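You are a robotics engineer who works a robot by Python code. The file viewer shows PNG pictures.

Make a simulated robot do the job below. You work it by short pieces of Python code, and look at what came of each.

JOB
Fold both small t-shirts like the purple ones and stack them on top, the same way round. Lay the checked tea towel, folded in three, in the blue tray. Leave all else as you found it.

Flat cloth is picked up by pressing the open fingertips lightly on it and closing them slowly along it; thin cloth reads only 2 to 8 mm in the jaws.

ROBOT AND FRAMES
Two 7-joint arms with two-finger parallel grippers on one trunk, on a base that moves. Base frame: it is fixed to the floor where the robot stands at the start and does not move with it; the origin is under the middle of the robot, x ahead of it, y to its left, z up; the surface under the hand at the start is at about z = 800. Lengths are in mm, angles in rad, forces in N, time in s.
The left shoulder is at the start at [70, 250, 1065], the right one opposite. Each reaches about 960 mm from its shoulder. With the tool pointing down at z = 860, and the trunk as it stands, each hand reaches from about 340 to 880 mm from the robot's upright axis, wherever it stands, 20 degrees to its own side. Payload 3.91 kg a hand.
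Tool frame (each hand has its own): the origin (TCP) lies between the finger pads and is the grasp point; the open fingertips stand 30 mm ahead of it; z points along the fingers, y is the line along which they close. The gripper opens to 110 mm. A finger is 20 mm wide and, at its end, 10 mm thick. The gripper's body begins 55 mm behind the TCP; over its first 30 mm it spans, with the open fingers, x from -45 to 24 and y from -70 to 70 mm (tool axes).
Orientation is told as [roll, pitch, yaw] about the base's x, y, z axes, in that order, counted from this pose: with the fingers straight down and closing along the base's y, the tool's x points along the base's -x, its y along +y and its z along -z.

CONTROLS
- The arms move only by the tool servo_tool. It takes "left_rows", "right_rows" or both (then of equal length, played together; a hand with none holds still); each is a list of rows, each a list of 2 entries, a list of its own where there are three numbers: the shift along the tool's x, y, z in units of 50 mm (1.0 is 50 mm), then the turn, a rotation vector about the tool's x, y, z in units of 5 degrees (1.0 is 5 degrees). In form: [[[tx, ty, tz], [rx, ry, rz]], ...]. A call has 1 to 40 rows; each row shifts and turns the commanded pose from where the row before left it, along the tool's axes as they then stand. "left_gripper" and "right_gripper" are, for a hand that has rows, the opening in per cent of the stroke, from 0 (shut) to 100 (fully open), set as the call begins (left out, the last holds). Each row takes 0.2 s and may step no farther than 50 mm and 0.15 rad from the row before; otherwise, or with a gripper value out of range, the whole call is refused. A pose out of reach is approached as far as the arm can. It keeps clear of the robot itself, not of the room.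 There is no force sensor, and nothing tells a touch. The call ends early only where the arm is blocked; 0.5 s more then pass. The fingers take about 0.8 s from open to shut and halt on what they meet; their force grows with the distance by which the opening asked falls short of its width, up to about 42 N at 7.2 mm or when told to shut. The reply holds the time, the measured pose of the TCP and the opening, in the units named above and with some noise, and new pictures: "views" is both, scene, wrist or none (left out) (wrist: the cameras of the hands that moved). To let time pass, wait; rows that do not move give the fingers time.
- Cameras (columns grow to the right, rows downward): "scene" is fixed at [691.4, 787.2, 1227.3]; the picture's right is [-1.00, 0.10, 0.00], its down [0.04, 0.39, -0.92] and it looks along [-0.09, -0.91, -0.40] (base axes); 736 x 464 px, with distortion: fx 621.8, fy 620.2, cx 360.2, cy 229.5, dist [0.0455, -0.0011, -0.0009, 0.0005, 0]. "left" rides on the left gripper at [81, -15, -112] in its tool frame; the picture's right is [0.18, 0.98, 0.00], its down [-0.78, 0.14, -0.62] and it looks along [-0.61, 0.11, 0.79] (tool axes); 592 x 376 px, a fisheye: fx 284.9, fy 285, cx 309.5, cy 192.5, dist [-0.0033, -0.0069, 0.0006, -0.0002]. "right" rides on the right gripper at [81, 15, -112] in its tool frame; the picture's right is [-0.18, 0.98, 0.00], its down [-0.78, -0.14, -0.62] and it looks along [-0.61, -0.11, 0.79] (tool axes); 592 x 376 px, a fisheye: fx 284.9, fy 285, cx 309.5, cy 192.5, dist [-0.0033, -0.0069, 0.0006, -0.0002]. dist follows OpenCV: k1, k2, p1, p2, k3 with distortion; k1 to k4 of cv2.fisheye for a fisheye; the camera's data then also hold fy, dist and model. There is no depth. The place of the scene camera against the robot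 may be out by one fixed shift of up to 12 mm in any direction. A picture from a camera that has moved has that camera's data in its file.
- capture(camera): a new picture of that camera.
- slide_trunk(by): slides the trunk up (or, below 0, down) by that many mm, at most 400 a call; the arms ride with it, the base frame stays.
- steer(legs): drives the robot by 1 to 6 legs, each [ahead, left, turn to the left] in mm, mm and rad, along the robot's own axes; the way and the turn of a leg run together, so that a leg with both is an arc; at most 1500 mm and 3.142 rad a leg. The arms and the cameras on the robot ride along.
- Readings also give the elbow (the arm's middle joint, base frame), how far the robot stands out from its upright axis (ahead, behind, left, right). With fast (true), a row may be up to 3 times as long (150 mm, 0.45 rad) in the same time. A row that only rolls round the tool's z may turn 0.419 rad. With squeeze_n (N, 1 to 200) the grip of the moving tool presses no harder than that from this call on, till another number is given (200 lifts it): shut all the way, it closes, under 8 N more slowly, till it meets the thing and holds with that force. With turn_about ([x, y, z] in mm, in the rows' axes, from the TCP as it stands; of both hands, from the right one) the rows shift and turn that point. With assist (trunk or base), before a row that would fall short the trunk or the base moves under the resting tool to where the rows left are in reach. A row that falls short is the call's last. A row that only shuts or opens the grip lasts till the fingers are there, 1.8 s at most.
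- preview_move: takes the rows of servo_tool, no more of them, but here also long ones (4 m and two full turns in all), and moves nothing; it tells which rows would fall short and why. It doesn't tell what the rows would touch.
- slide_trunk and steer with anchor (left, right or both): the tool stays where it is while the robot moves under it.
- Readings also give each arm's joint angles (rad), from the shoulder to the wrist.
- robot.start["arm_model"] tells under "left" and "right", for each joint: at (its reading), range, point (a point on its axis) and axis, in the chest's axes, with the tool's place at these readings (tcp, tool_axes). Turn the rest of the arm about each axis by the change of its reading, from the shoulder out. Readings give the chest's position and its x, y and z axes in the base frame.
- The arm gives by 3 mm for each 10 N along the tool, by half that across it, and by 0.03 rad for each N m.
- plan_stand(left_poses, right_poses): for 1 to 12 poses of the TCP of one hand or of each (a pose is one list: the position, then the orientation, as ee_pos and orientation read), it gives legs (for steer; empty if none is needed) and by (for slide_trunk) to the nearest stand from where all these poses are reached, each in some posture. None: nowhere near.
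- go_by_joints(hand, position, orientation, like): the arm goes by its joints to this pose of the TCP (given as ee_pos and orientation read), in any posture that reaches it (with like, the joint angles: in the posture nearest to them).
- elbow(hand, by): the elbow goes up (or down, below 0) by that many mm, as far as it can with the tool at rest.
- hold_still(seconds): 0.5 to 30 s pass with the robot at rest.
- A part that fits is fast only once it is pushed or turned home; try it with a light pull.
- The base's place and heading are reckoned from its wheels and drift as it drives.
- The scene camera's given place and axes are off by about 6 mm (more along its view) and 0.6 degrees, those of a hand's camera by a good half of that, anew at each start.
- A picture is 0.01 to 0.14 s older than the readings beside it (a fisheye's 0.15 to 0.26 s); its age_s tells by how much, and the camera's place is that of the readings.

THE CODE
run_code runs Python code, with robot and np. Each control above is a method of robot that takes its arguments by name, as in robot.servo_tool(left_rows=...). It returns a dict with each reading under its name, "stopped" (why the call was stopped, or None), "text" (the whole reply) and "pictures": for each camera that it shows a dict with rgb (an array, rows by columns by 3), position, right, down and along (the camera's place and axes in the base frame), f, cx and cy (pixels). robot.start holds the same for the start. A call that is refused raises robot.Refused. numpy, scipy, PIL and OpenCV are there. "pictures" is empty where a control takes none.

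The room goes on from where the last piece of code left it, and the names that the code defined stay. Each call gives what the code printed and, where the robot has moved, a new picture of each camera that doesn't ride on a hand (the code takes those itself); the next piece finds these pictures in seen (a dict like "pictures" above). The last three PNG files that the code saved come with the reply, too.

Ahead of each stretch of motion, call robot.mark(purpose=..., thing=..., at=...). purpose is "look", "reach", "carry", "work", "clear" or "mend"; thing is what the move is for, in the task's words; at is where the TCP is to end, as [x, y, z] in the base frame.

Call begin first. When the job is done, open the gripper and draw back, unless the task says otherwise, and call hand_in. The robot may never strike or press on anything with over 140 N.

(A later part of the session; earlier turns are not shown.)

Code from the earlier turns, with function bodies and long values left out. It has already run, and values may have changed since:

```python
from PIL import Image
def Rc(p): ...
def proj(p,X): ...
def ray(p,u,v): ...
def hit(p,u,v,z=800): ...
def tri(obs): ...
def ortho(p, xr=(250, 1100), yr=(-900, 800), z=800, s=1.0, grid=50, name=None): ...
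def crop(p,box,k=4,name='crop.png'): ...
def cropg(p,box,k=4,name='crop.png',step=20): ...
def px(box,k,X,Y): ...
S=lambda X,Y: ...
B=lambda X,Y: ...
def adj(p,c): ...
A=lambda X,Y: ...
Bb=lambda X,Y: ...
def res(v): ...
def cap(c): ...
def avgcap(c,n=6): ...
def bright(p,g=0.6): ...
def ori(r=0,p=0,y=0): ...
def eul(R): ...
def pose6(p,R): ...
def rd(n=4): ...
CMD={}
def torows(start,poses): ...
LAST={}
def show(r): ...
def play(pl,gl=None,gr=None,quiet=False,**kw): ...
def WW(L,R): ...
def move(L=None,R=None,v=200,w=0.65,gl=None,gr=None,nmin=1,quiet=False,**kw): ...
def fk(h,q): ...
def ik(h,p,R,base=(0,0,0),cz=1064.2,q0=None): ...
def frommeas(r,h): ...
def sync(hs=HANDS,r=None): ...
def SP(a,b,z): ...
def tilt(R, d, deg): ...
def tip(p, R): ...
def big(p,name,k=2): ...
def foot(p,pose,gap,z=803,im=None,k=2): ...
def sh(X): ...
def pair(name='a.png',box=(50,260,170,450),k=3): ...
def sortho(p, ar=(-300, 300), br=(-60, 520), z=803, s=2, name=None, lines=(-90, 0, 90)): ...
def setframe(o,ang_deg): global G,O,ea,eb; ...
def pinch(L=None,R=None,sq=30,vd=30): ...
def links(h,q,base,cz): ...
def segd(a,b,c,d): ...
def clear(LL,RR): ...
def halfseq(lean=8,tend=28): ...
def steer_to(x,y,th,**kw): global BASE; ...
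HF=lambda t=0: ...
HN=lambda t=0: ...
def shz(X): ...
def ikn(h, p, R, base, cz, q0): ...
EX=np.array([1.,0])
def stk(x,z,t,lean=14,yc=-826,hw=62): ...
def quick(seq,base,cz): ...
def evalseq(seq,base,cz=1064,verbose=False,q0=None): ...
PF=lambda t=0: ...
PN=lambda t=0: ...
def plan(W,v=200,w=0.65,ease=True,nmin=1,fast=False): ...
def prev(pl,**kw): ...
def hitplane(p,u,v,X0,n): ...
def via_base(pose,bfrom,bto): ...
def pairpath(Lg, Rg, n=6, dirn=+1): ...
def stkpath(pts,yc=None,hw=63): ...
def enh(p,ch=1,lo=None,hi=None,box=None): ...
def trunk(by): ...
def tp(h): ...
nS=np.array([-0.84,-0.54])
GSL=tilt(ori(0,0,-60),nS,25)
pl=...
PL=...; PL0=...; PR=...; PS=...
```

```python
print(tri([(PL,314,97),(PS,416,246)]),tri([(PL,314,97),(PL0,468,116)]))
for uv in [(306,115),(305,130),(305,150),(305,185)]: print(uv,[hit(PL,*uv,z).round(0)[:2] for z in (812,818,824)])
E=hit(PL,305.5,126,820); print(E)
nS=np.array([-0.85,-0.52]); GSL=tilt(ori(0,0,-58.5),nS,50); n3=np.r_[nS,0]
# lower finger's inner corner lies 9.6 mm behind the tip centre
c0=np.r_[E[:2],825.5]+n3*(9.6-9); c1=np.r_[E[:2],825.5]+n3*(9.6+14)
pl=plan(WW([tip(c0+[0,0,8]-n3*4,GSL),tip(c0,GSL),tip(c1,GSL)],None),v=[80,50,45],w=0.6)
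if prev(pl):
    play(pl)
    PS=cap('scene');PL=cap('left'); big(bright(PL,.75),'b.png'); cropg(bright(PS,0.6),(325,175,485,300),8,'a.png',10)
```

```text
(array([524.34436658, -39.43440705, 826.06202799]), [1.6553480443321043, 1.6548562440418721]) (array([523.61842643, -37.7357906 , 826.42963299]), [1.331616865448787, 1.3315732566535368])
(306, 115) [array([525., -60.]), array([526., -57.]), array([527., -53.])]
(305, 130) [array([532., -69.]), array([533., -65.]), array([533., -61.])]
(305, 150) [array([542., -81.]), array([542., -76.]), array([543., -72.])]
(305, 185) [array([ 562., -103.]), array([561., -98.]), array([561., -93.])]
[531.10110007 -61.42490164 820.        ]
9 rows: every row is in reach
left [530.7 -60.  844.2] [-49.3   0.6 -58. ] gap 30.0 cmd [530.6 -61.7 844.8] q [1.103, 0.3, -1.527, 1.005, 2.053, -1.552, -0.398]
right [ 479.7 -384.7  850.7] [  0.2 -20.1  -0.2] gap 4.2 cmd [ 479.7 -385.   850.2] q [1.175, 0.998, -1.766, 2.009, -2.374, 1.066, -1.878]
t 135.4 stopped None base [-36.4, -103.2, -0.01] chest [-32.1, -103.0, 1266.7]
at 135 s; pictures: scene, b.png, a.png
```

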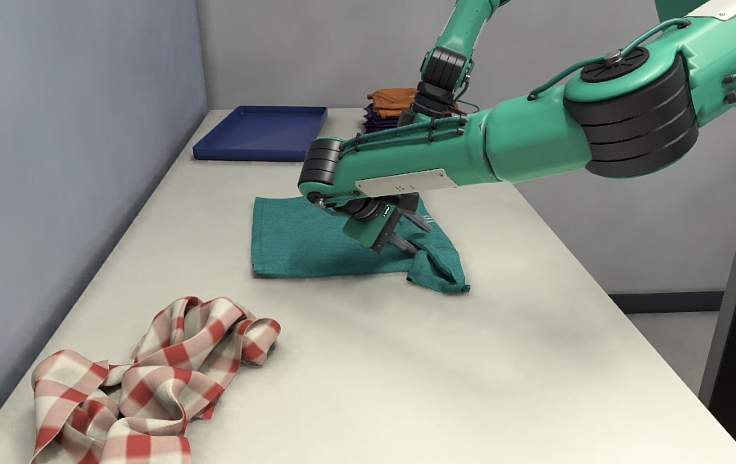

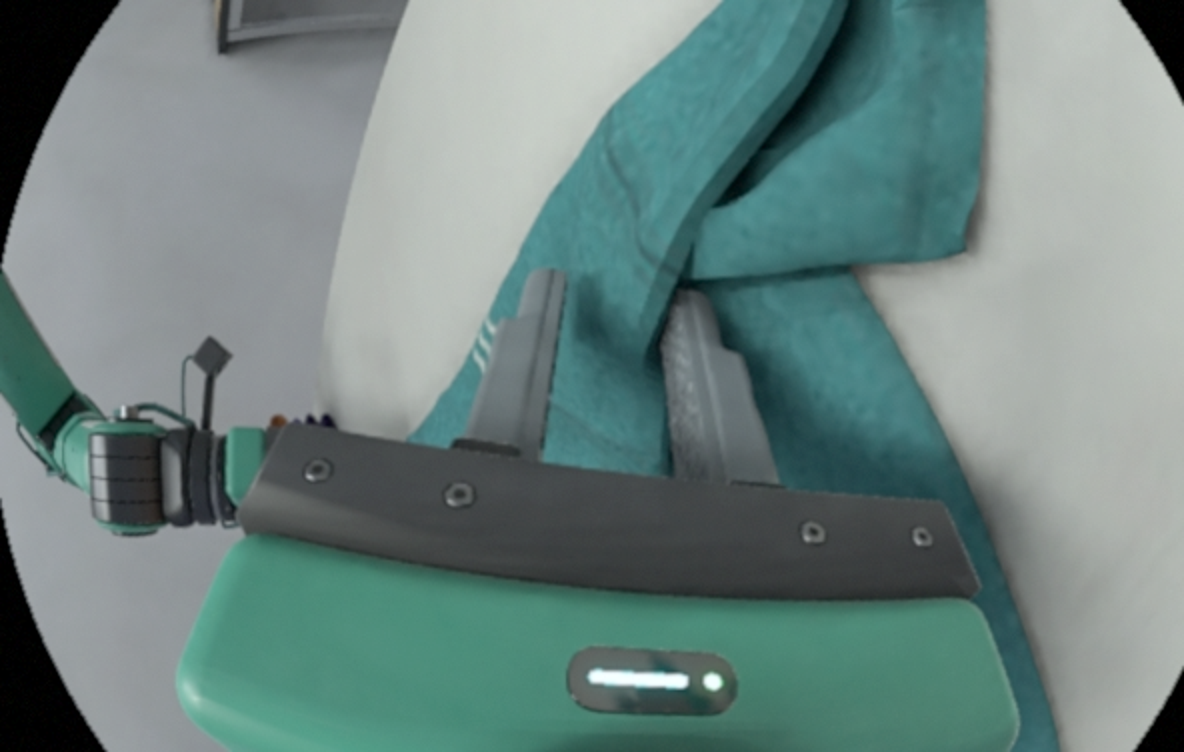

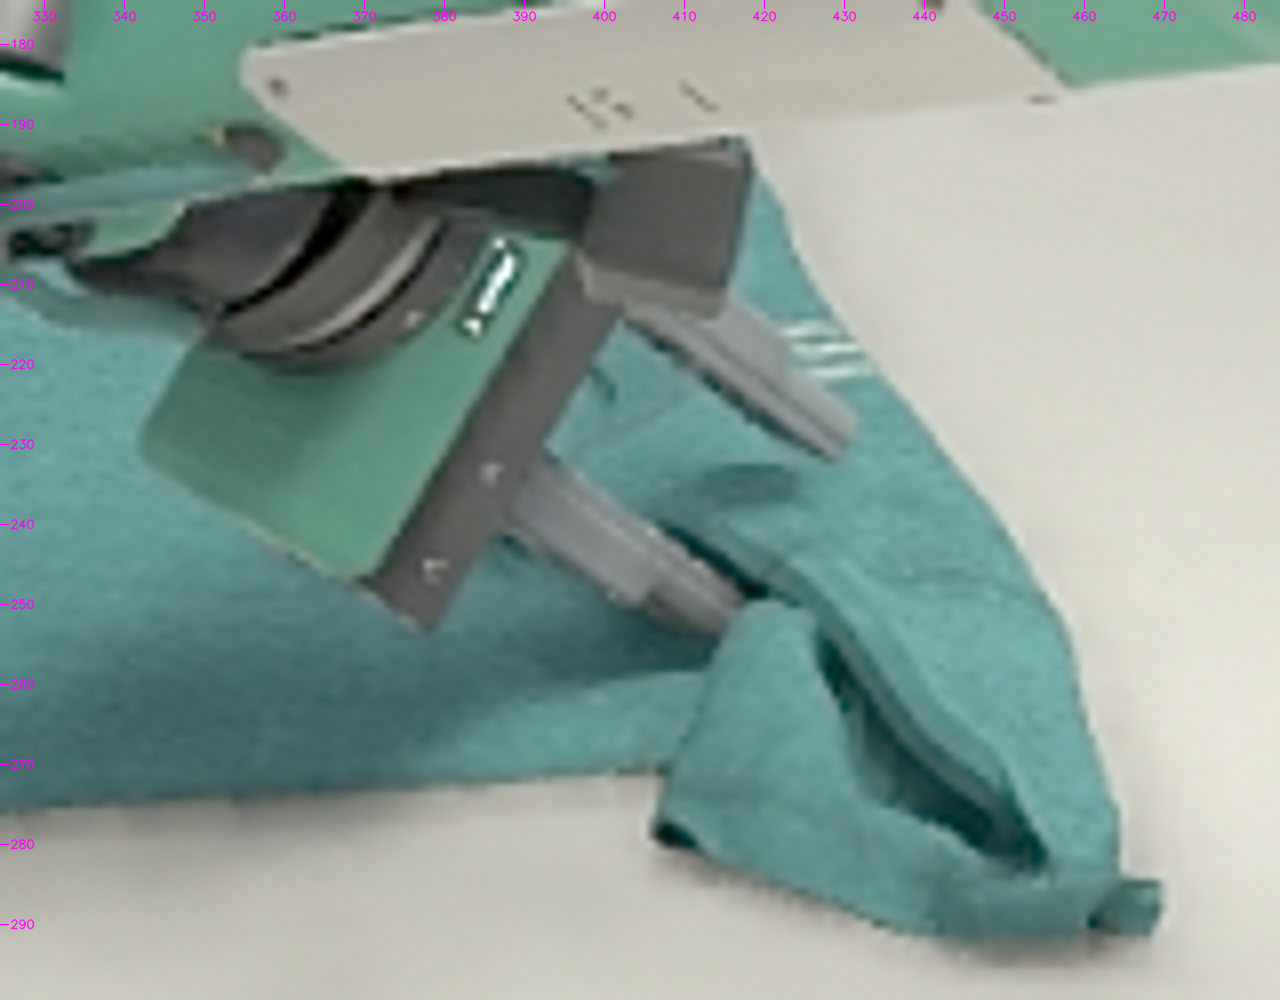

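```python
robot.mark(purpose="work",thing="teal t-shirt",at=[385,-60,845])
move(L=[(CMD['left'][0]+n3*3,None)],gl=0,nmin=3,squeeze_n=40)
if LAST['r']['left_finger_gap']>1.2:
    pl=plan(WW([tip([495,-68,855],tilt(ori(0,0,-68),nS,35)),tip([462,-62,885],tilt(ori(0,0,-82),nS,10))],None),v=90,w=0.7)
    if prev(pl): play(pl)
PS=cap('scene');PL=cap('left');PR=cap('right'); big(bright(PL,.75),'b.png'); big(bright(PR,.75),'c.png'); cropg(bright(PS,0.6),(325,155,505,300),7,'a.png',10)
```

```text
left [528.9 -61.2 842.5] [-49.6   0.2 -58. ] gap 2.6 cmd [528.1 -63.3 844.8] q [1.098, 0.298, -1.524, 1.005, 2.054, -1.55, -0.401]
right [ 479.7 -384.6  850.8] [  0.2 -20.1  -0.2] gap 4.2 cmd [ 479.7 -385.   850.2] q [1.175, 0.998, -1.766, 2.009, -2.374, 1.066, -1.878]
t 136.5 stopped None base [-36.4, -103.2, -0.01] chest [-32.1, -103.0, 1266.7]
7 rows: every row is in reach
left [466.1 -57.2 913.4] [ -9.1  -3.5 -81.5] gap 2.5 cmd [466.4 -59.3 914.5] q [1.346, 0.469, -1.721, 1.772, 1.484, -1.319, -0.113]
right [ 479.7 -384.6  850.8] [  0.2 -20.1  -0.2] gap 4.2 cmd [ 479.7 -385.   850.2] q [1.175, 0.998, -1.766, 2.007, -2.372, 1.065, -1.878]
t 138.2 stopped None base [-36.4, -103.2, -0.01] chest [-32.4, -103.0, 1266.8]
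at 138 s; pictures: scene, b.png, c.png, a.png
```

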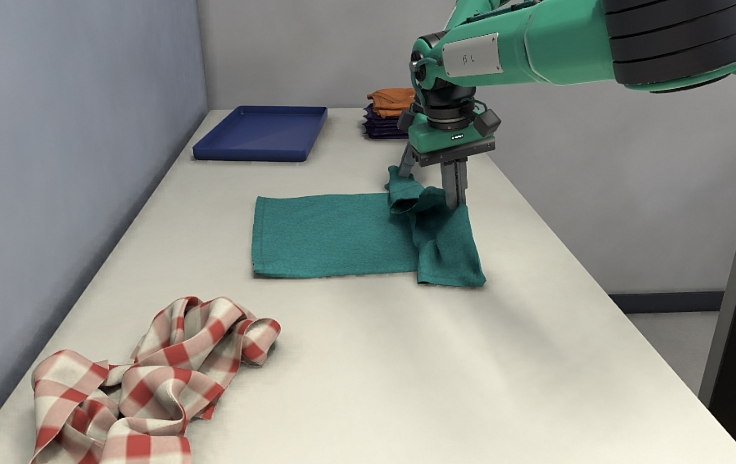

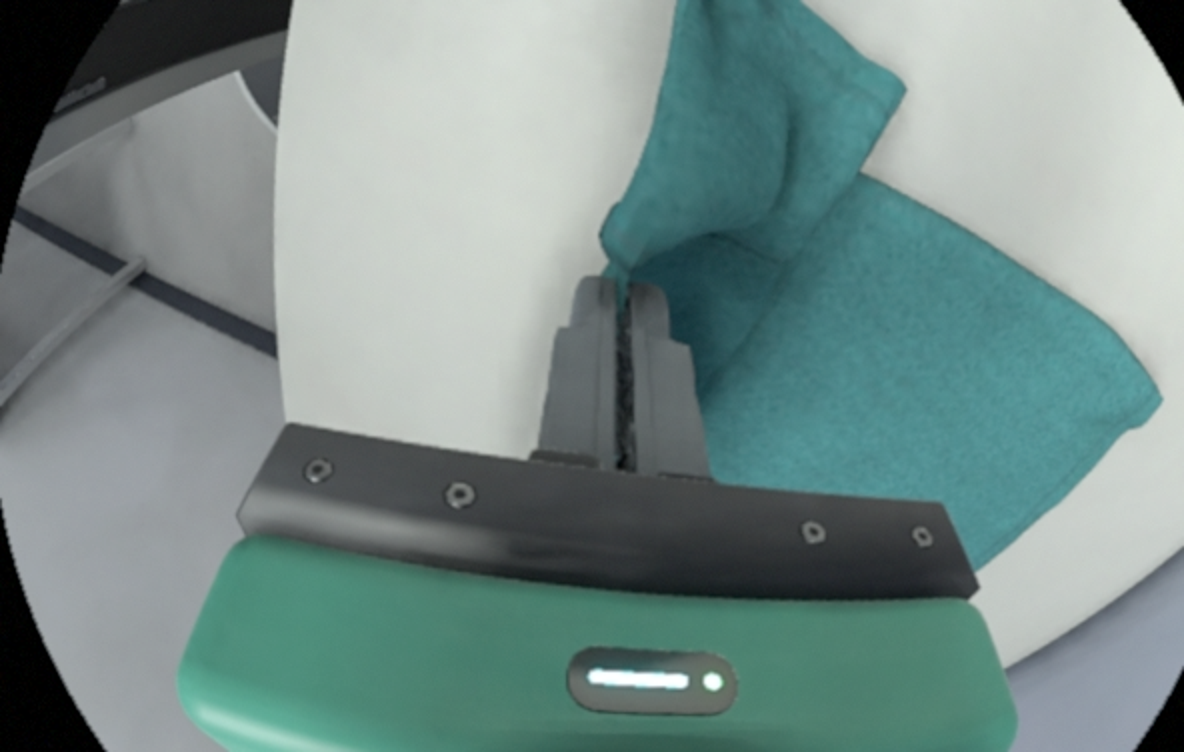

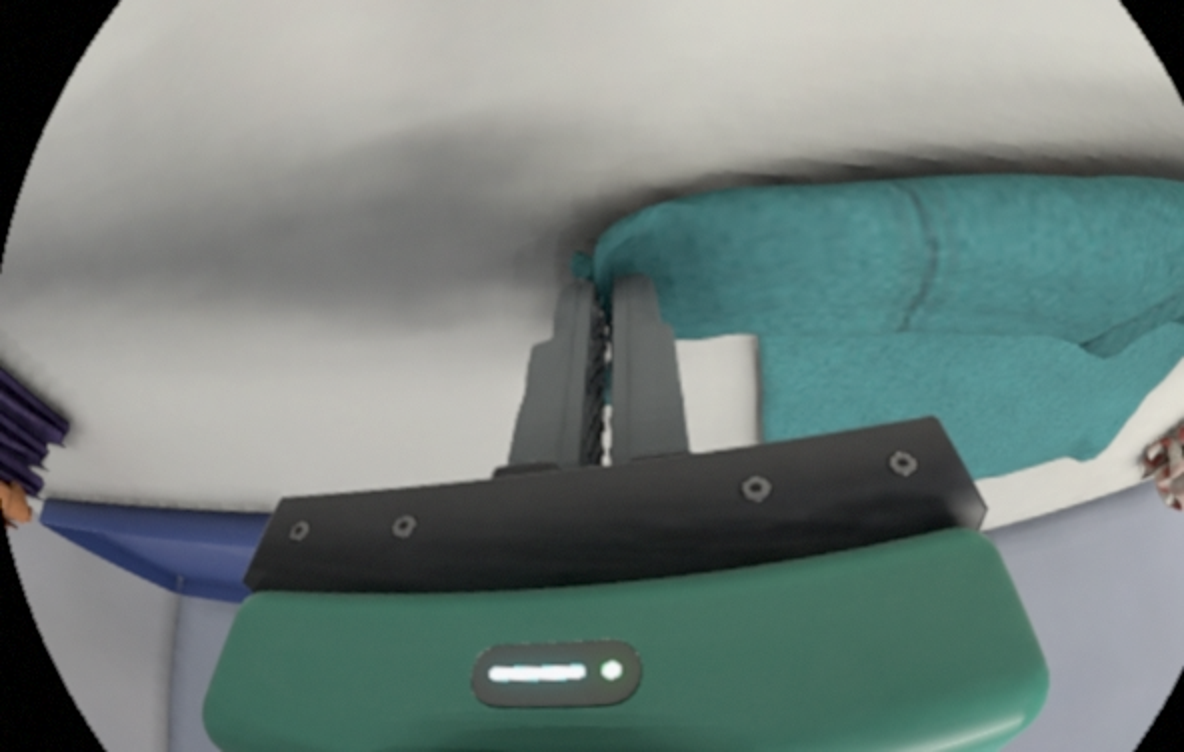

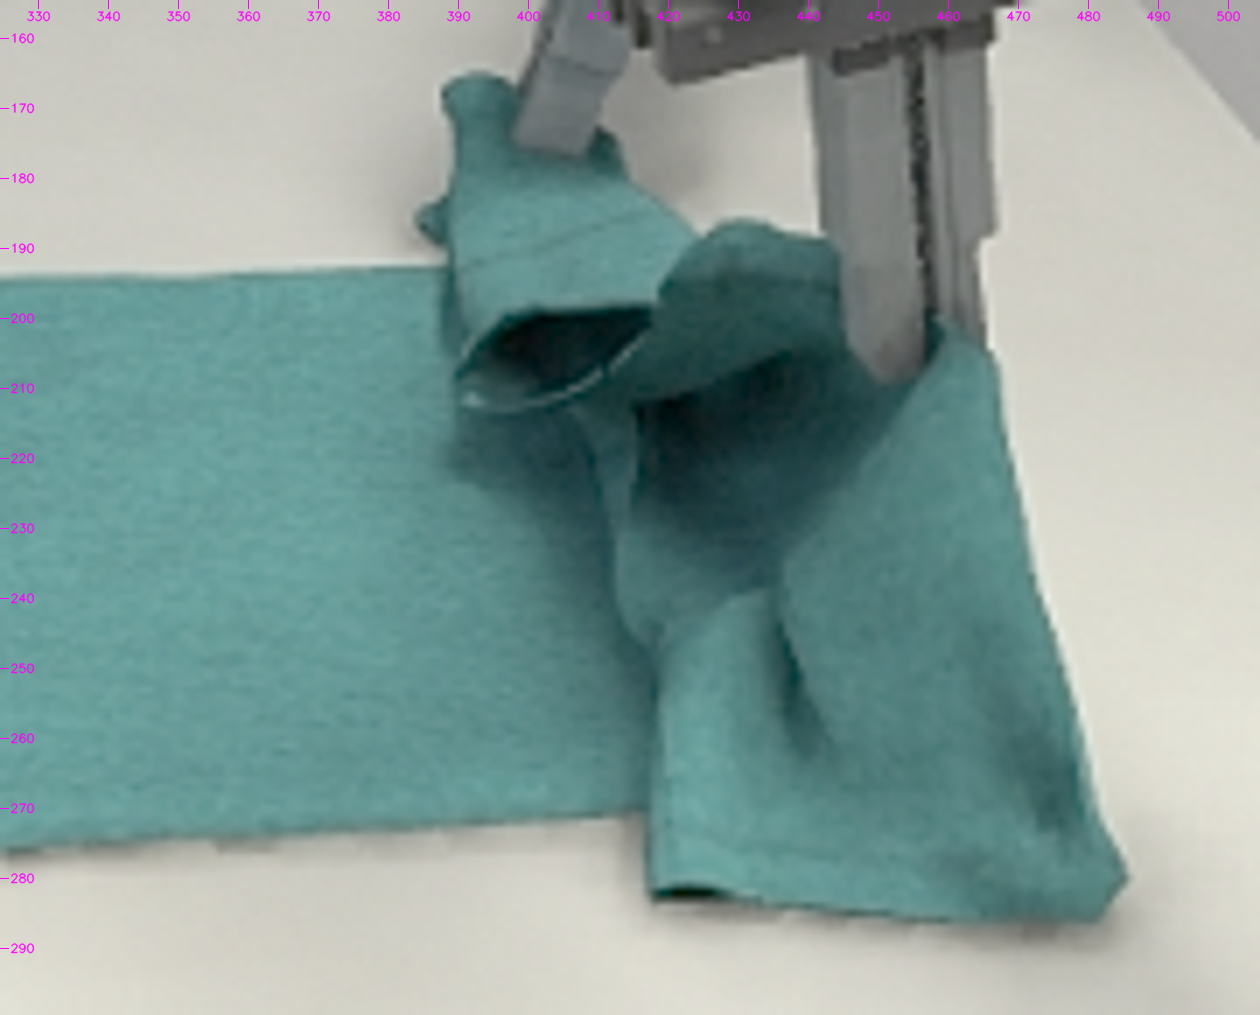

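```python
PR=avgcap('right',3);PS=avgcap('scene',3)
cropg(enh(PR,lo=20,hi=150),(280,75,592,240),5,'c.png')
for nm,obs in [('R collar tip',[(PR,545,175),(PS,390.5,210)]),('R shoulder seam',[(PR,452,165),(PS,391,193)])]:
    X,e=tri(obs); print(nm,X.round(1),np.round(e,1))
```

```text
R collar tip [ 545.7 -182.4  828.4] [0.9 0.9]
R shoulder seam [ 529.  -282.8  819.2] [1.8 1.8]
at 138 s; pictures: c.png
```

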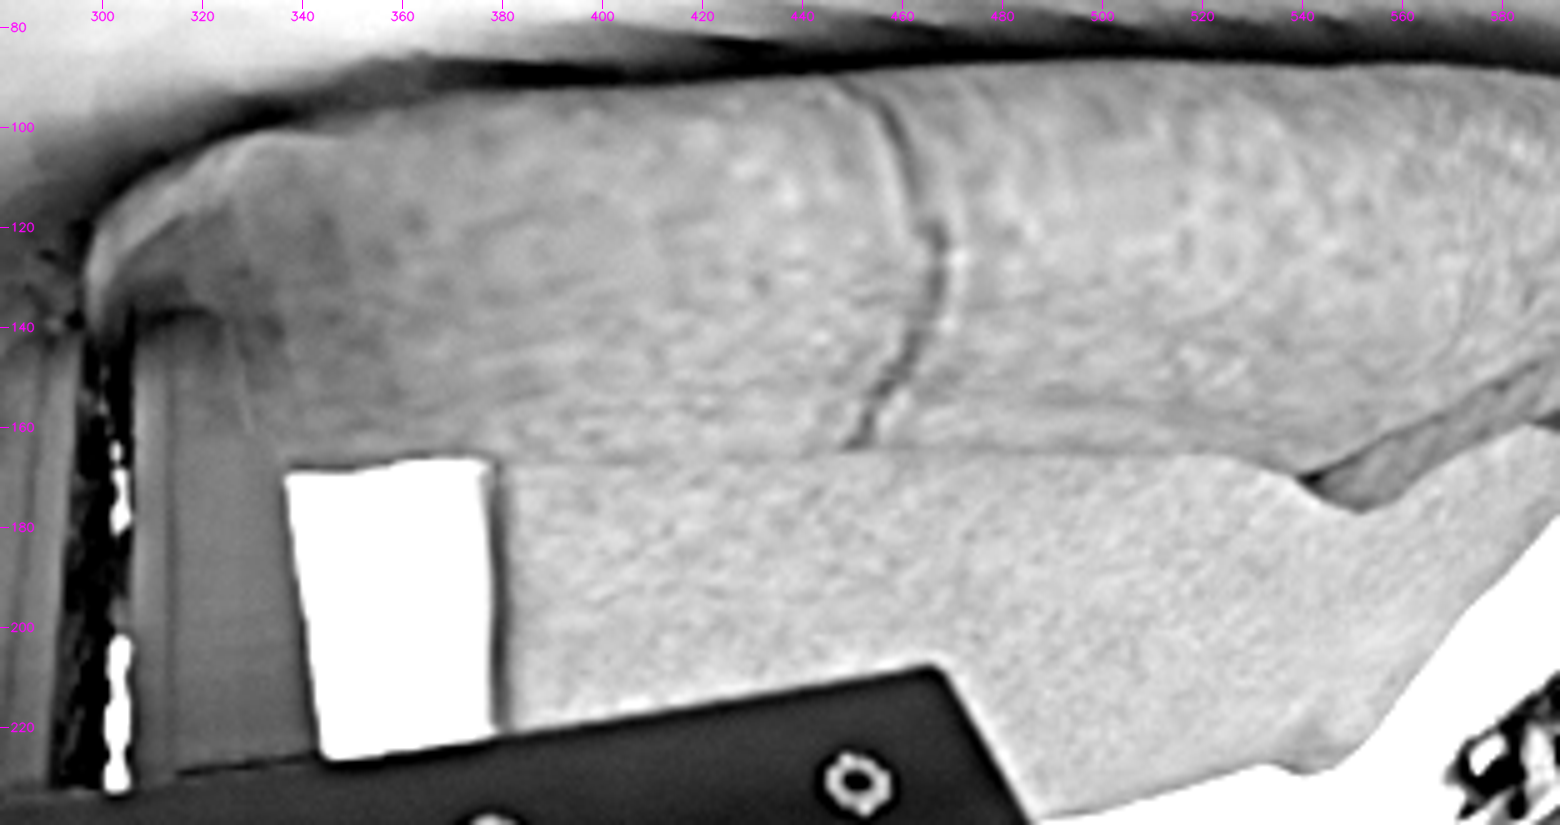

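```python
robot.mark(purpose="reach",thing="teal t-shirt",at=[535,-250,845])
move(R=[(CMD['right'][0]+[0,-2,-3],None)],gr=26,nmin=2,quiet=True)
nR=np.array([-0.99,0.14]); GSR=tilt(ori(0,0,-98),nR,50); n3=np.r_[nR,0]
pl=plan(WW(None,[tip([492,-400,858],tilt(ori(0,0,-8),EX,12)),tip([535,-335,885],tilt(ori(0,0,-55),nR,18)),tip([550,-253,850],GSR)]),v=160,w=1.0,fast=True)
if prev(pl):
    play(pl,gr=30,fast=True)
    PS=avgcap('scene',3);PR=avgcap('right',3); big(bright(PR,.75),'c.png'); cropg(bright(PS,0.6),(325,135,505,280),7,'a.png',10)
```

```text
12 rows: every row is in reach
left [466.3 -57.  914. ] [ -8.9  -3.7 -81.5] gap 2.5 cmd [466.4 -59.3 914.5] q [1.346, 0.471, -1.723, 1.777, 1.477, -1.318, -0.106]
right [ 573.4 -253.8  868.1] [-50.3   0.1 -98. ] gap 30.2 cmd [ 572.8 -256.2  869.3] q [1.204, 0.209, -1.62, 0.674, -1.201, 1.936, -0.944]
t 142.2 stopped None base [-36.4, -103.2, -0.01] chest [-31.2, -101.5, 1266.6]
at 142 s; pictures: scene, c.png, a.png
```

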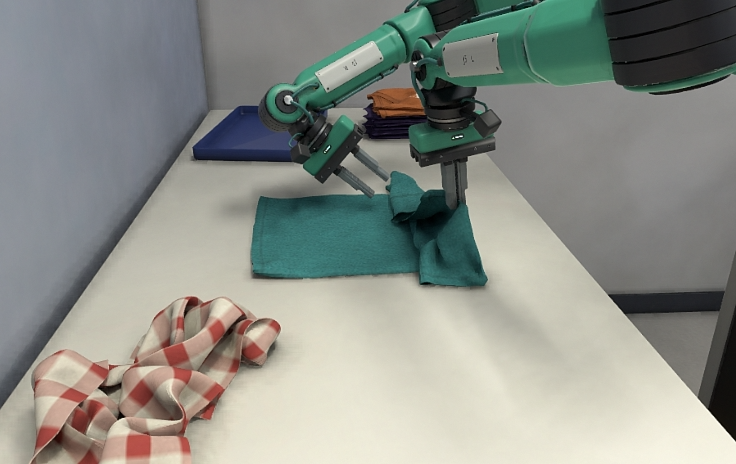

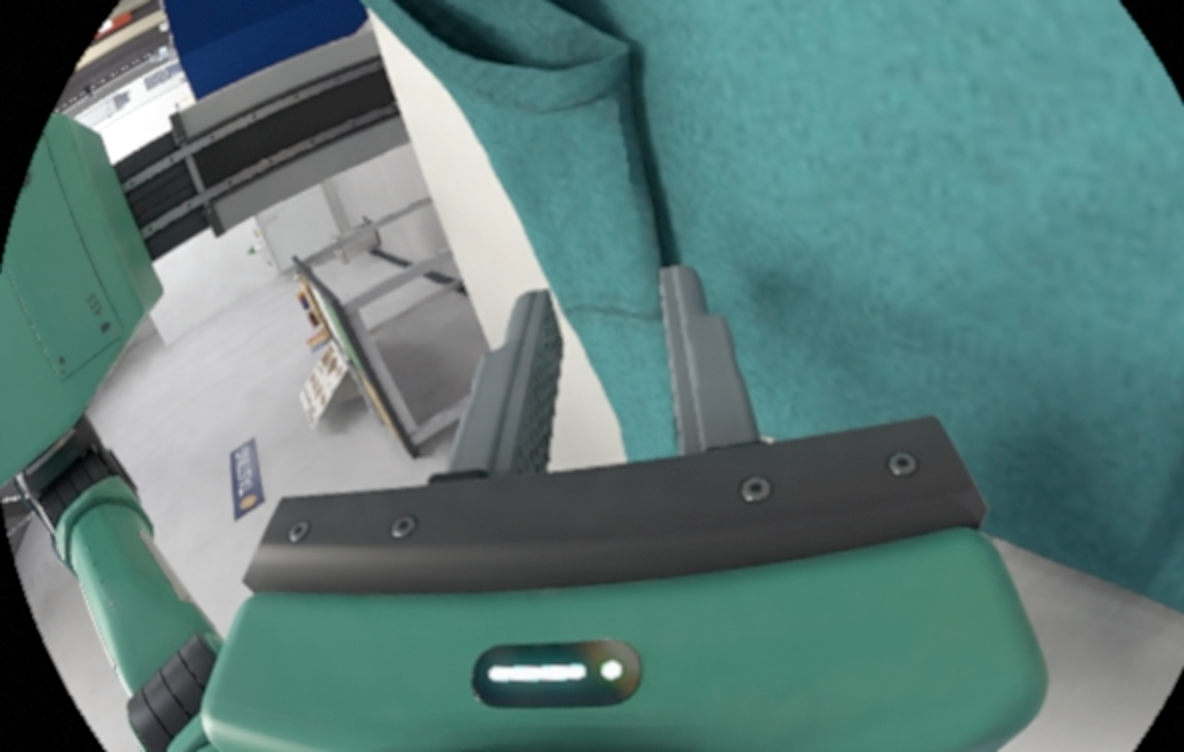

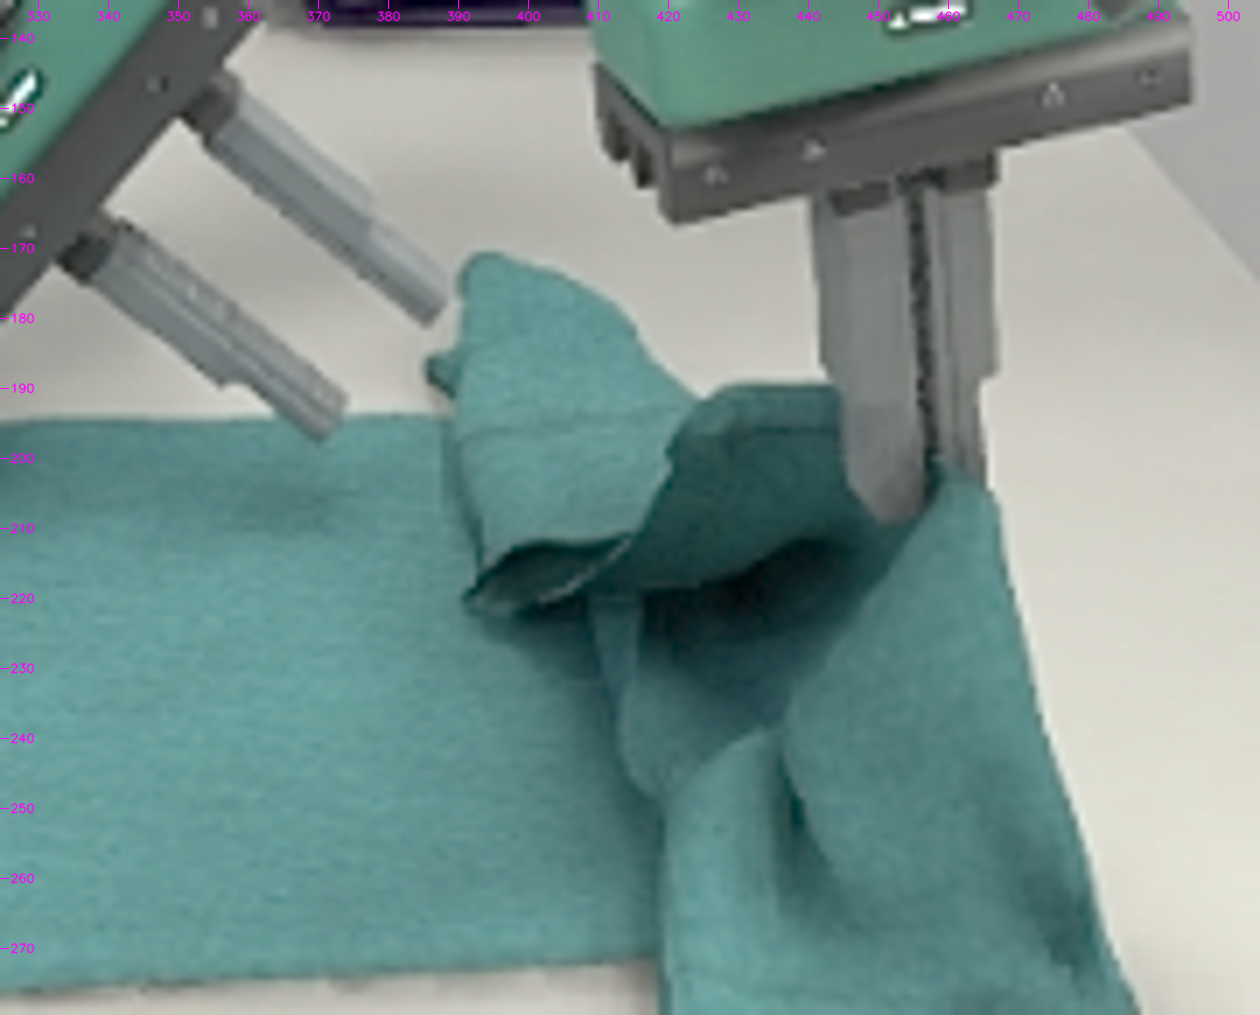

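```python
for nm,obs in [('R collar tip',[(PR,314,23),(PS,391,220.5)]),('R shoulder seam',[(PR,331,159),(PS,390.5,196)])]:
    X,e=tri(obs); print(nm,X.round(1),np.round(e,1))
cropg(enh(PR,lo=20,hi=150),(230,0,400,190),6,'c.png'); print(PR['position'])
```

```text
R collar tip [ 543.4 -177.9  811.5] [1.8 1.8]
R shoulder seam [ 532.2 -272.2  819.6] [0.9 0.9]
[ 682.50117496 -185.78196445  929.21514527]
at 142 s; pictures: c.png
```

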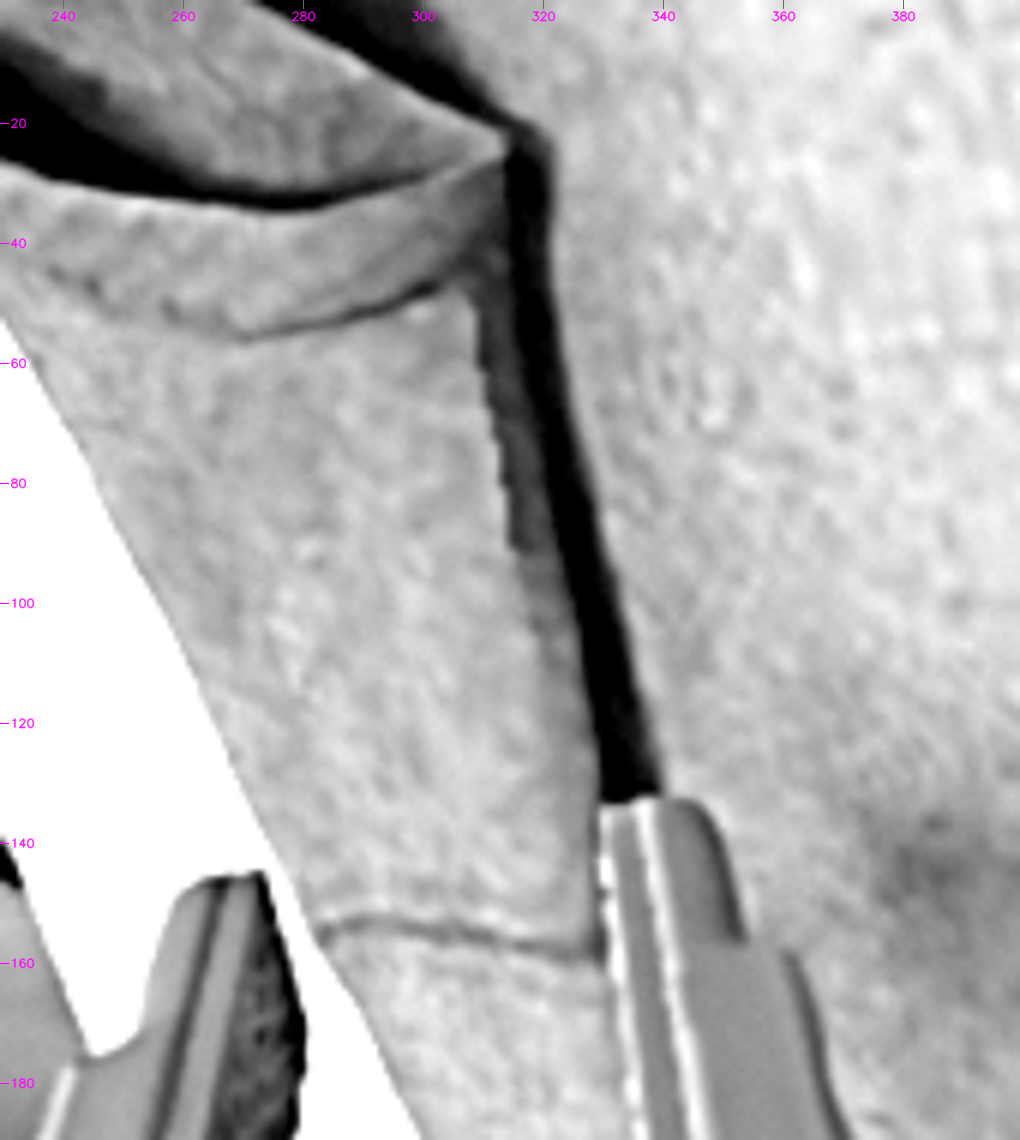

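```python
E=np.array([533,-256,818.]); c0=np.r_[E[:2],824.5]+n3*(9.6-9); c1=np.r_[E[:2],824.5]+n3*(9.6+17)
pl=plan(WW(None,[tip(c0+[0,0,6]-n3*4,GSR),tip(c0,GSR),tip(c1,GSR)]),v=[70,50,45],w=0.6)
if prev(pl):
    play(pl)
    PR=cap('right'); big(bright(PR,.75),'b.png')
```

```text
7 rows: every row is in reach
left [466.4 -57.2 913.9] [ -8.9  -3.7 -81.5] gap 2.5 cmd [466.4 -59.3 914.5] q [1.346, 0.471, -1.723, 1.775, 1.477, -1.318, -0.108]
right [ 529.8 -253.9  840.4] [-50.1   0.2 -97.9] gap 30.2 cmd [ 529.4 -255.5  843.8] q [1.15, 0.314, -1.618, 0.899, -1.203, 1.843, -0.843]
t 143.9 stopped None base [-36.4, -103.2, -0.01] chest [-31.5, -101.9, 1266.5]
at 144 s; pictures: scene, b.png
```

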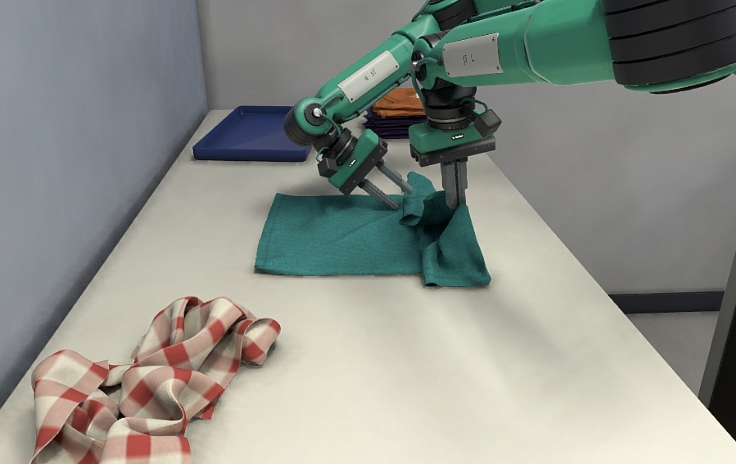

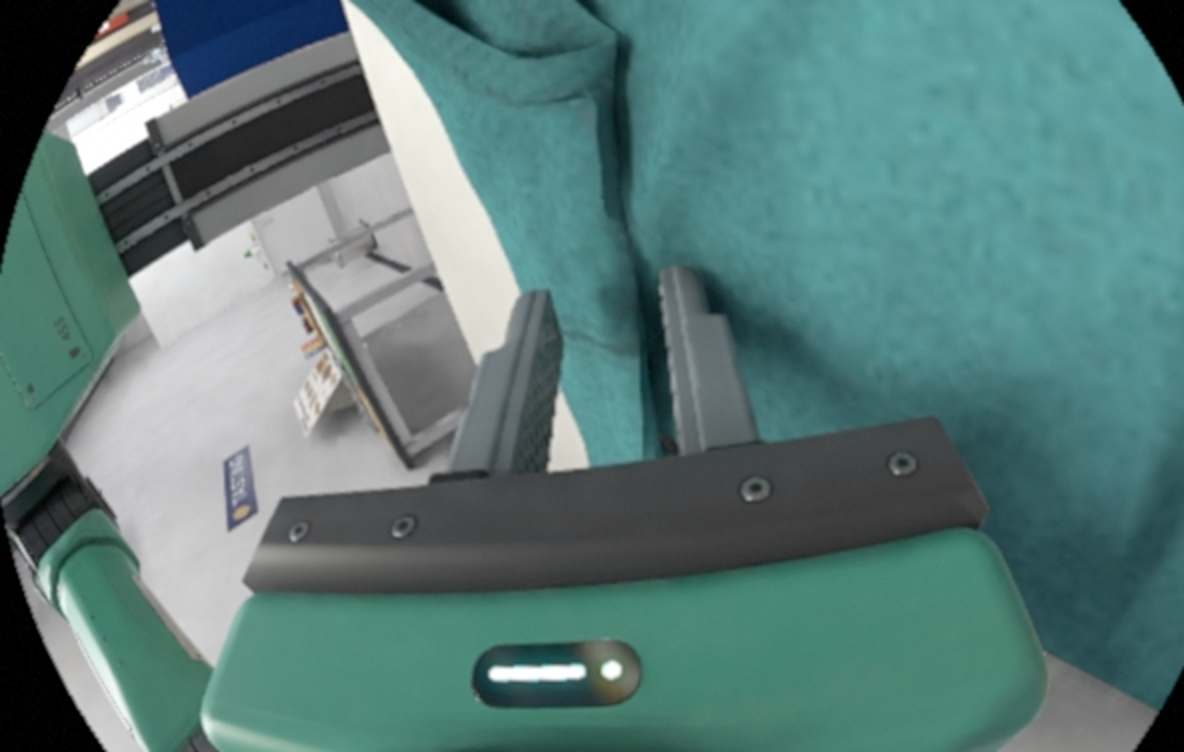

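```python
PR=avgcap('right',3);PS=avgcap('scene',3)
cropg(enh(PR,lo=20,hi=150),(230,0,400,230),5,'c.png'); cropg(bright(PS,0.6),(365,155,485,255),10,'a.png',10)
for uv in [(319,130),(321,178),(315,110),(307,22)]: print(uv,[hit(PR,*uv,z).round(0)[:2] for z in (812,818,824)])
m=frommeas(LAST['r'],'right'); c=m[0]+30*m[1][:,2]; print(c, c+15*m[1][:,1], c+25*m[1][:,1])
```

```text
(319, 130) [array([ 510., -239.]), array([ 519., -235.]), array([ 527., -232.])]
(321, 178) [array([ 498., -275.]), array([ 508., -269.]), array([ 517., -263.])]
(315, 110) [array([ 512., -226.]), array([ 520., -223.]), array([ 529., -221.])]
(307, 22) [array([ 526., -177.]), array([ 533., -178.]), array([ 541., -178.])]
[ 506.99797891 -250.69346176  821.17018079] [ 516.52729773 -251.97431871  809.65708007] [ 522.88017695 -252.82822335  801.98167958]
at 144 s; pictures: c.png, a.png
```

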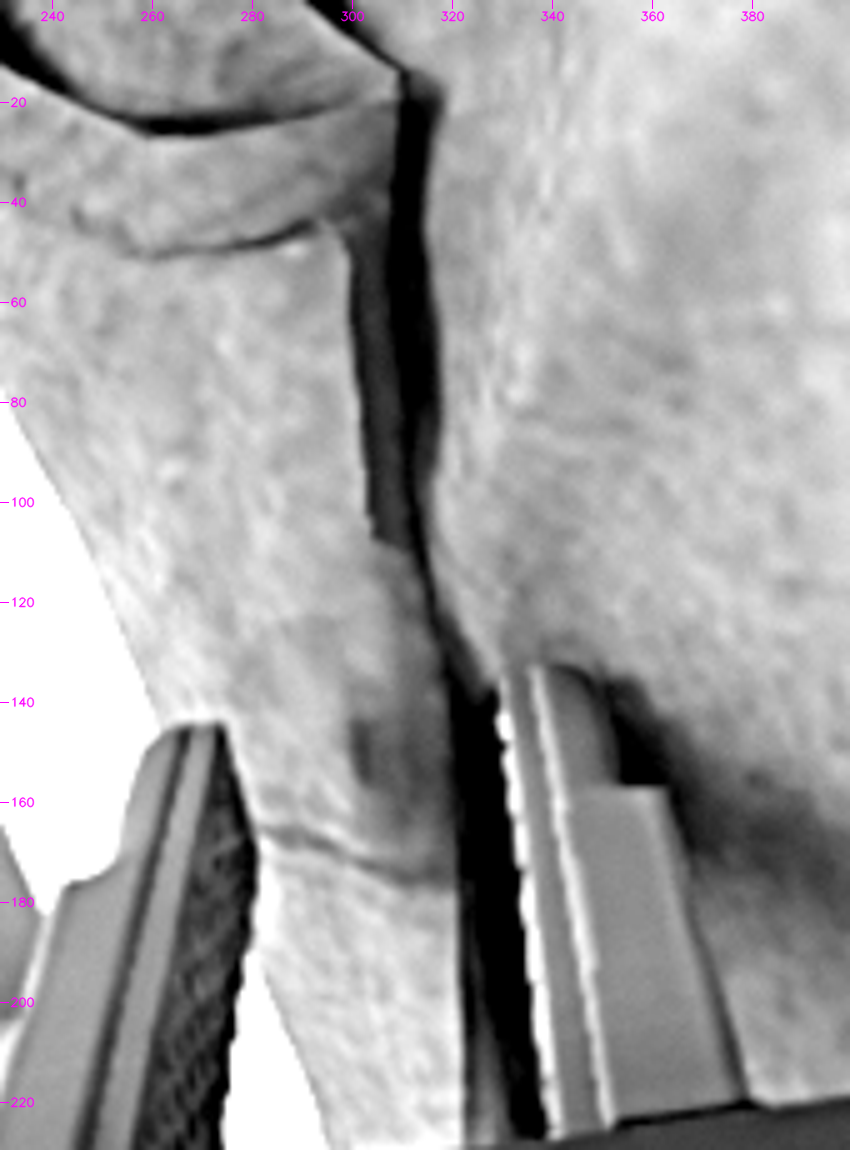

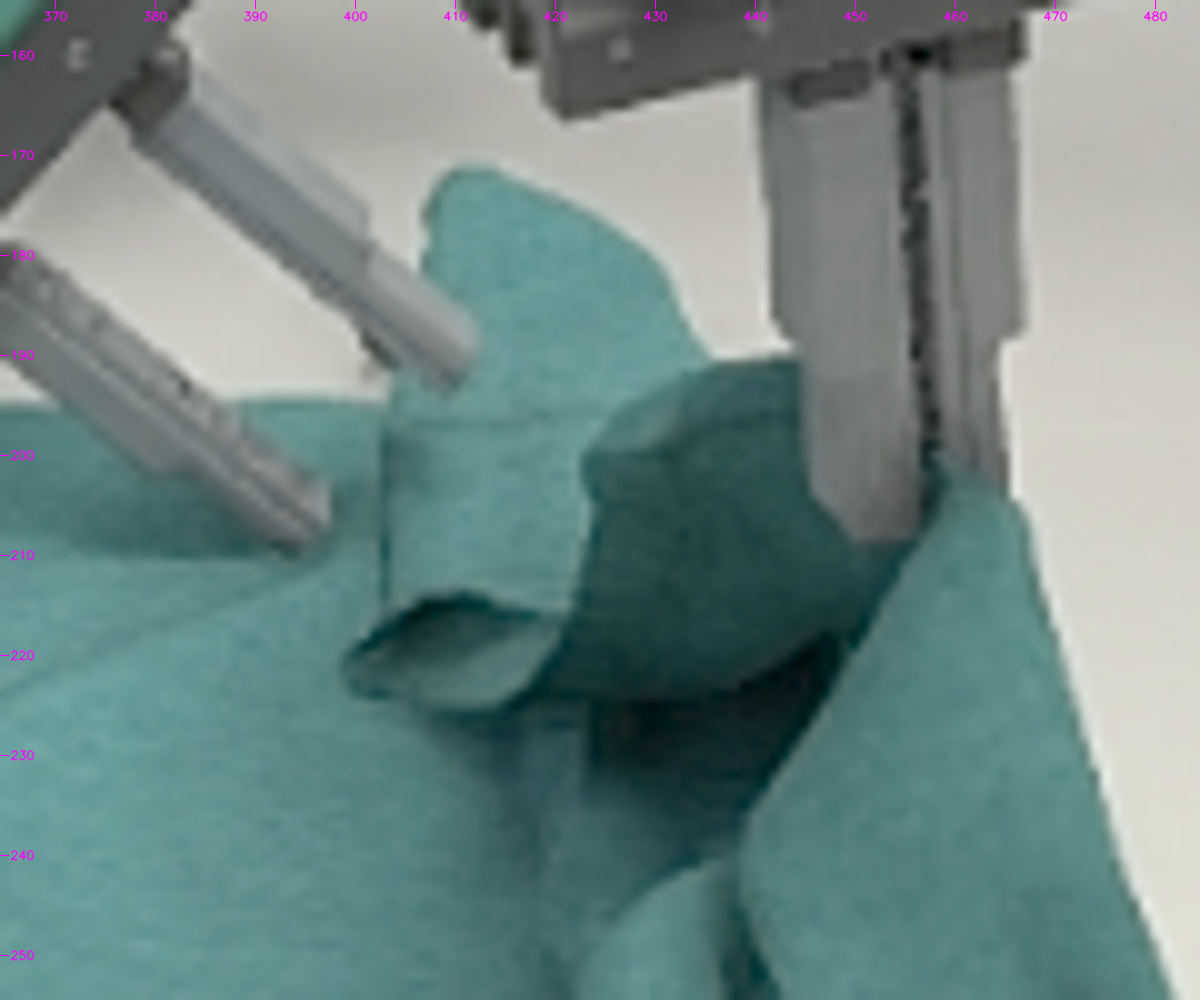

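```python
robot.mark(purpose="mend",thing="teal t-shirt",at=[505,-252,848])
move(L=[(CMD['left'][0]+[4,4,24],None),(None,None)],R=[(CMD['right'][0]+[0,0,4.5],None),(CMD['right'][0]+[0,3,4.5]+n3*27,None)],v=[60,45])
PR=cap('right');PS=cap('scene'); big(bright(PR,.75),'b.png'); cropg(bright(PS,0.6),(365,155,485,255),10,'a.png',10)
```

```text
left [470.  -53.4 935.6] [ -8.9  -3.7 -81.5] gap 2.5 cmd [470.4 -55.3 938.5] q [1.374, 0.485, -1.696, 1.792, 1.508, -1.349, -0.112]
right [ 503.1 -248.4  844.3] [-50.1   0.2 -97.9] gap 30.2 cmd [ 502.7 -248.7  848.3] q [1.14, 0.372, -1.611, 1.052, -1.194, 1.805, -0.752]
t 145.6 stopped None base [-36.4, -103.2, -0.01] chest [-31.6, -101.9, 1266.5]
at 146 s; pictures: scene, b.png, a.png
```

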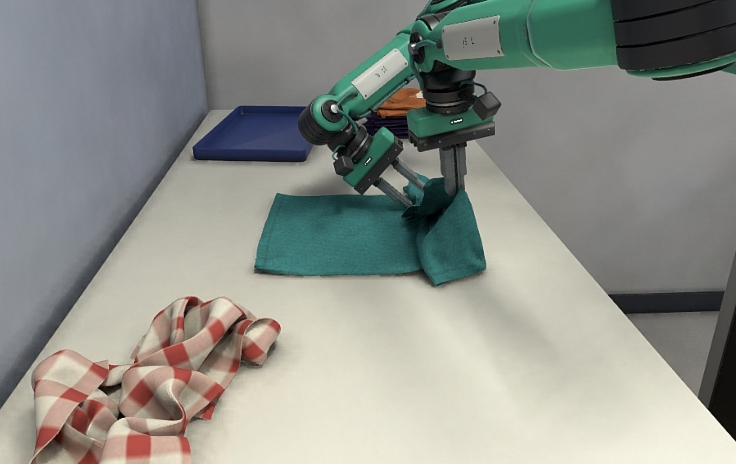

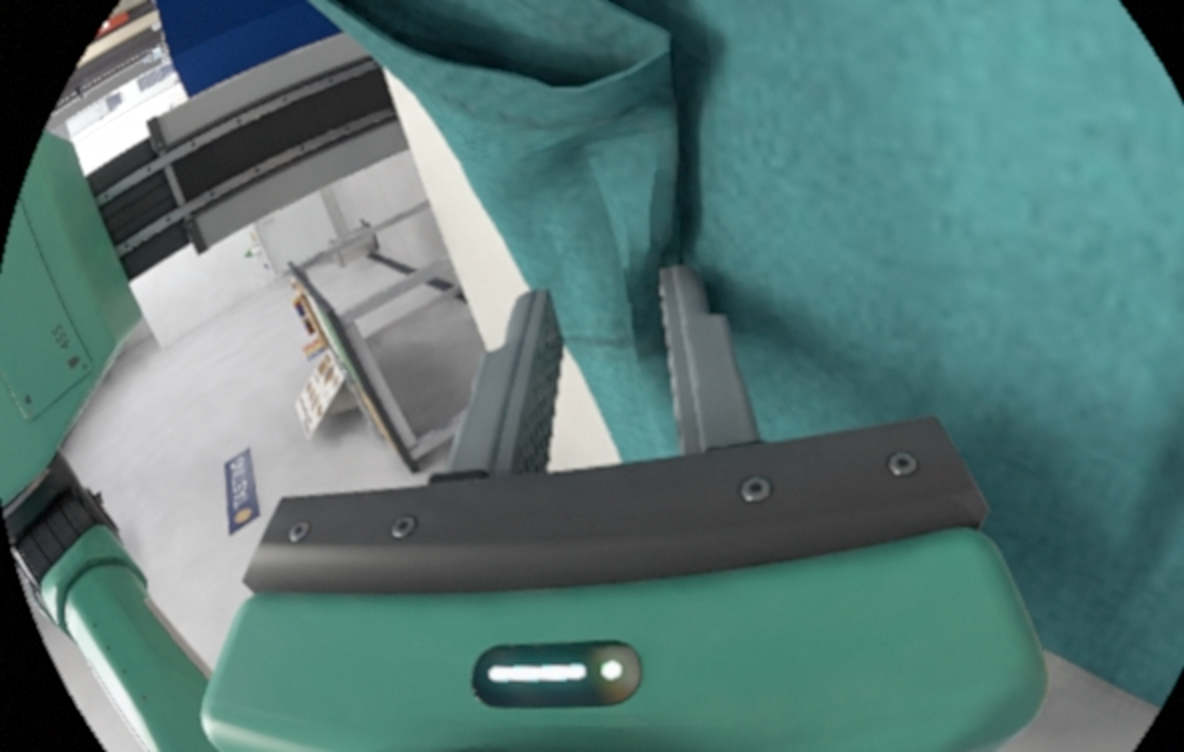

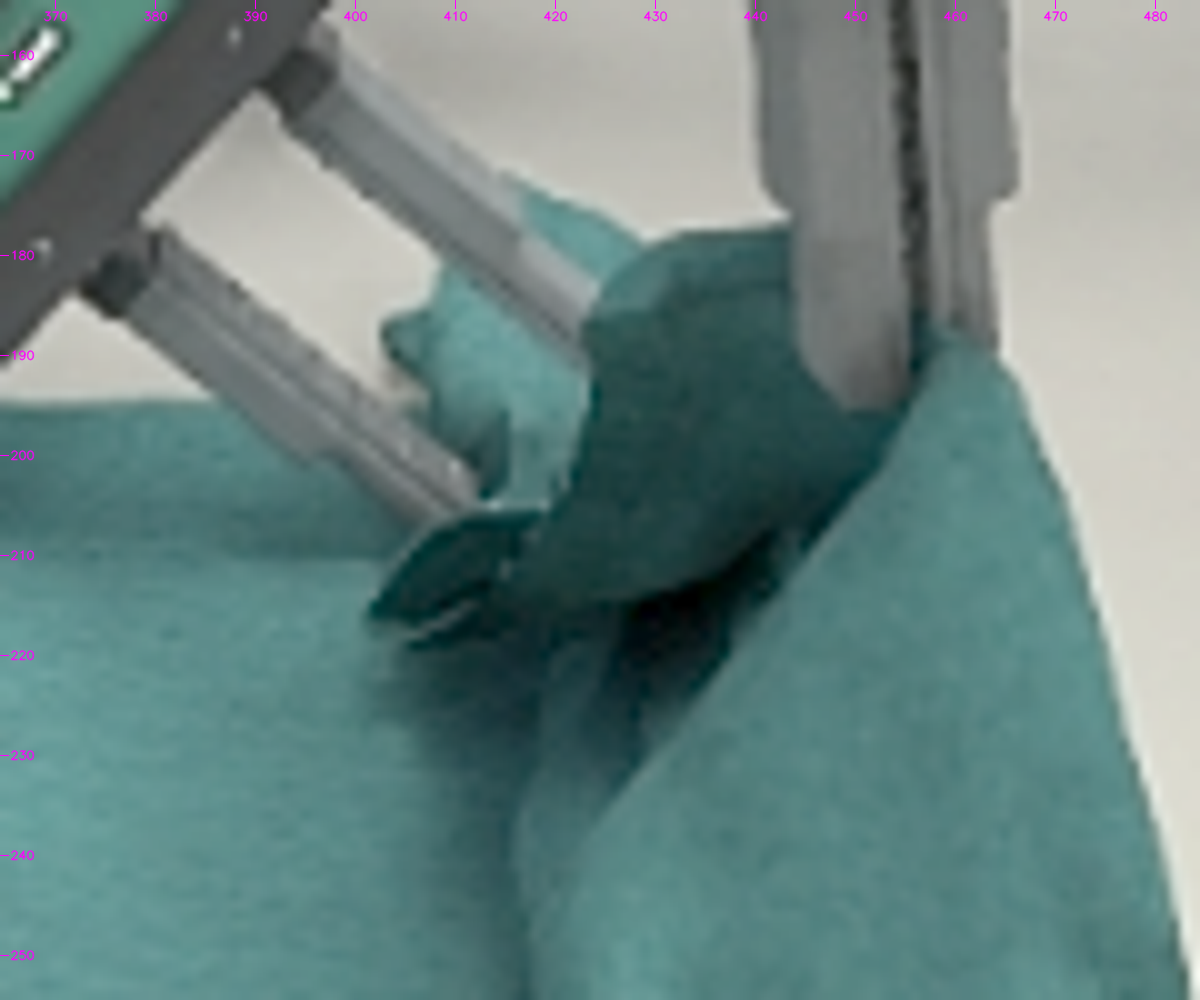

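```python
sync(['right'])
m=CMD['right']; piv=m[0]+30*m[1][:,2]+15*m[1][:,1]; print(piv)
G15=tilt(ori(0,0,-98),nR,14); piv2=np.r_[piv[:2]+[3,0],808.5]
move(R=[(piv2-30*G15[:,2]-15*G15[:,1],G15)],v=60,w=0.6)
PR=cap('right'); big(bright(PR,.75),'b.png')
move(R=[(None,None)],gr=0,nmin=3,squeeze_n=40)
PR=cap('right');PS=cap('scene'); big(bright(PR,.75),'c.png'); cropg(bright(PS,0.6),(365,155,485,255),10,'a.png',10)
```

```text
[ 489.82729773 -246.47431871  813.55708007]
left [470.1 -53.6 935.5] [ -8.9  -3.7 -81.5] gap 2.5 cmd [470.4 -55.3 938.5] q [1.374, 0.485, -1.696, 1.791, 1.508, -1.349, -0.112]
right [ 485.  -246.2  842.8] [-14.    0.  -98.1] gap 30.2 cmd [ 485.6 -245.5  841.2] q [1.218, 0.581, -1.702, 1.625, -1.662, 1.356, -0.386]
t 147.5 stopped None base [-36.4, -103.2, -0.01] chest [-31.3, -102.7, 1267.8]
left [470.  -53.6 935.5] [ -8.9  -3.7 -81.5] gap 2.5 cmd [470.4 -55.3 938.5] q [1.374, 0.485, -1.696, 1.791, 1.508, -1.349, -0.112]
right [ 485.  -246.4  843.1] [-14.3   0.1 -98.1] gap 2.6 cmd [ 485.6 -245.5  841.2] q [1.218, 0.581, -1.7, 1.623, -1.656, 1.358, -0.389]
t 153.0 stopped None base [-36.4, -103.2, -0.01] chest [-31.3, -102.7, 1267.8]
at 153 s; pictures: scene, b.png, c.png, a.png
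```

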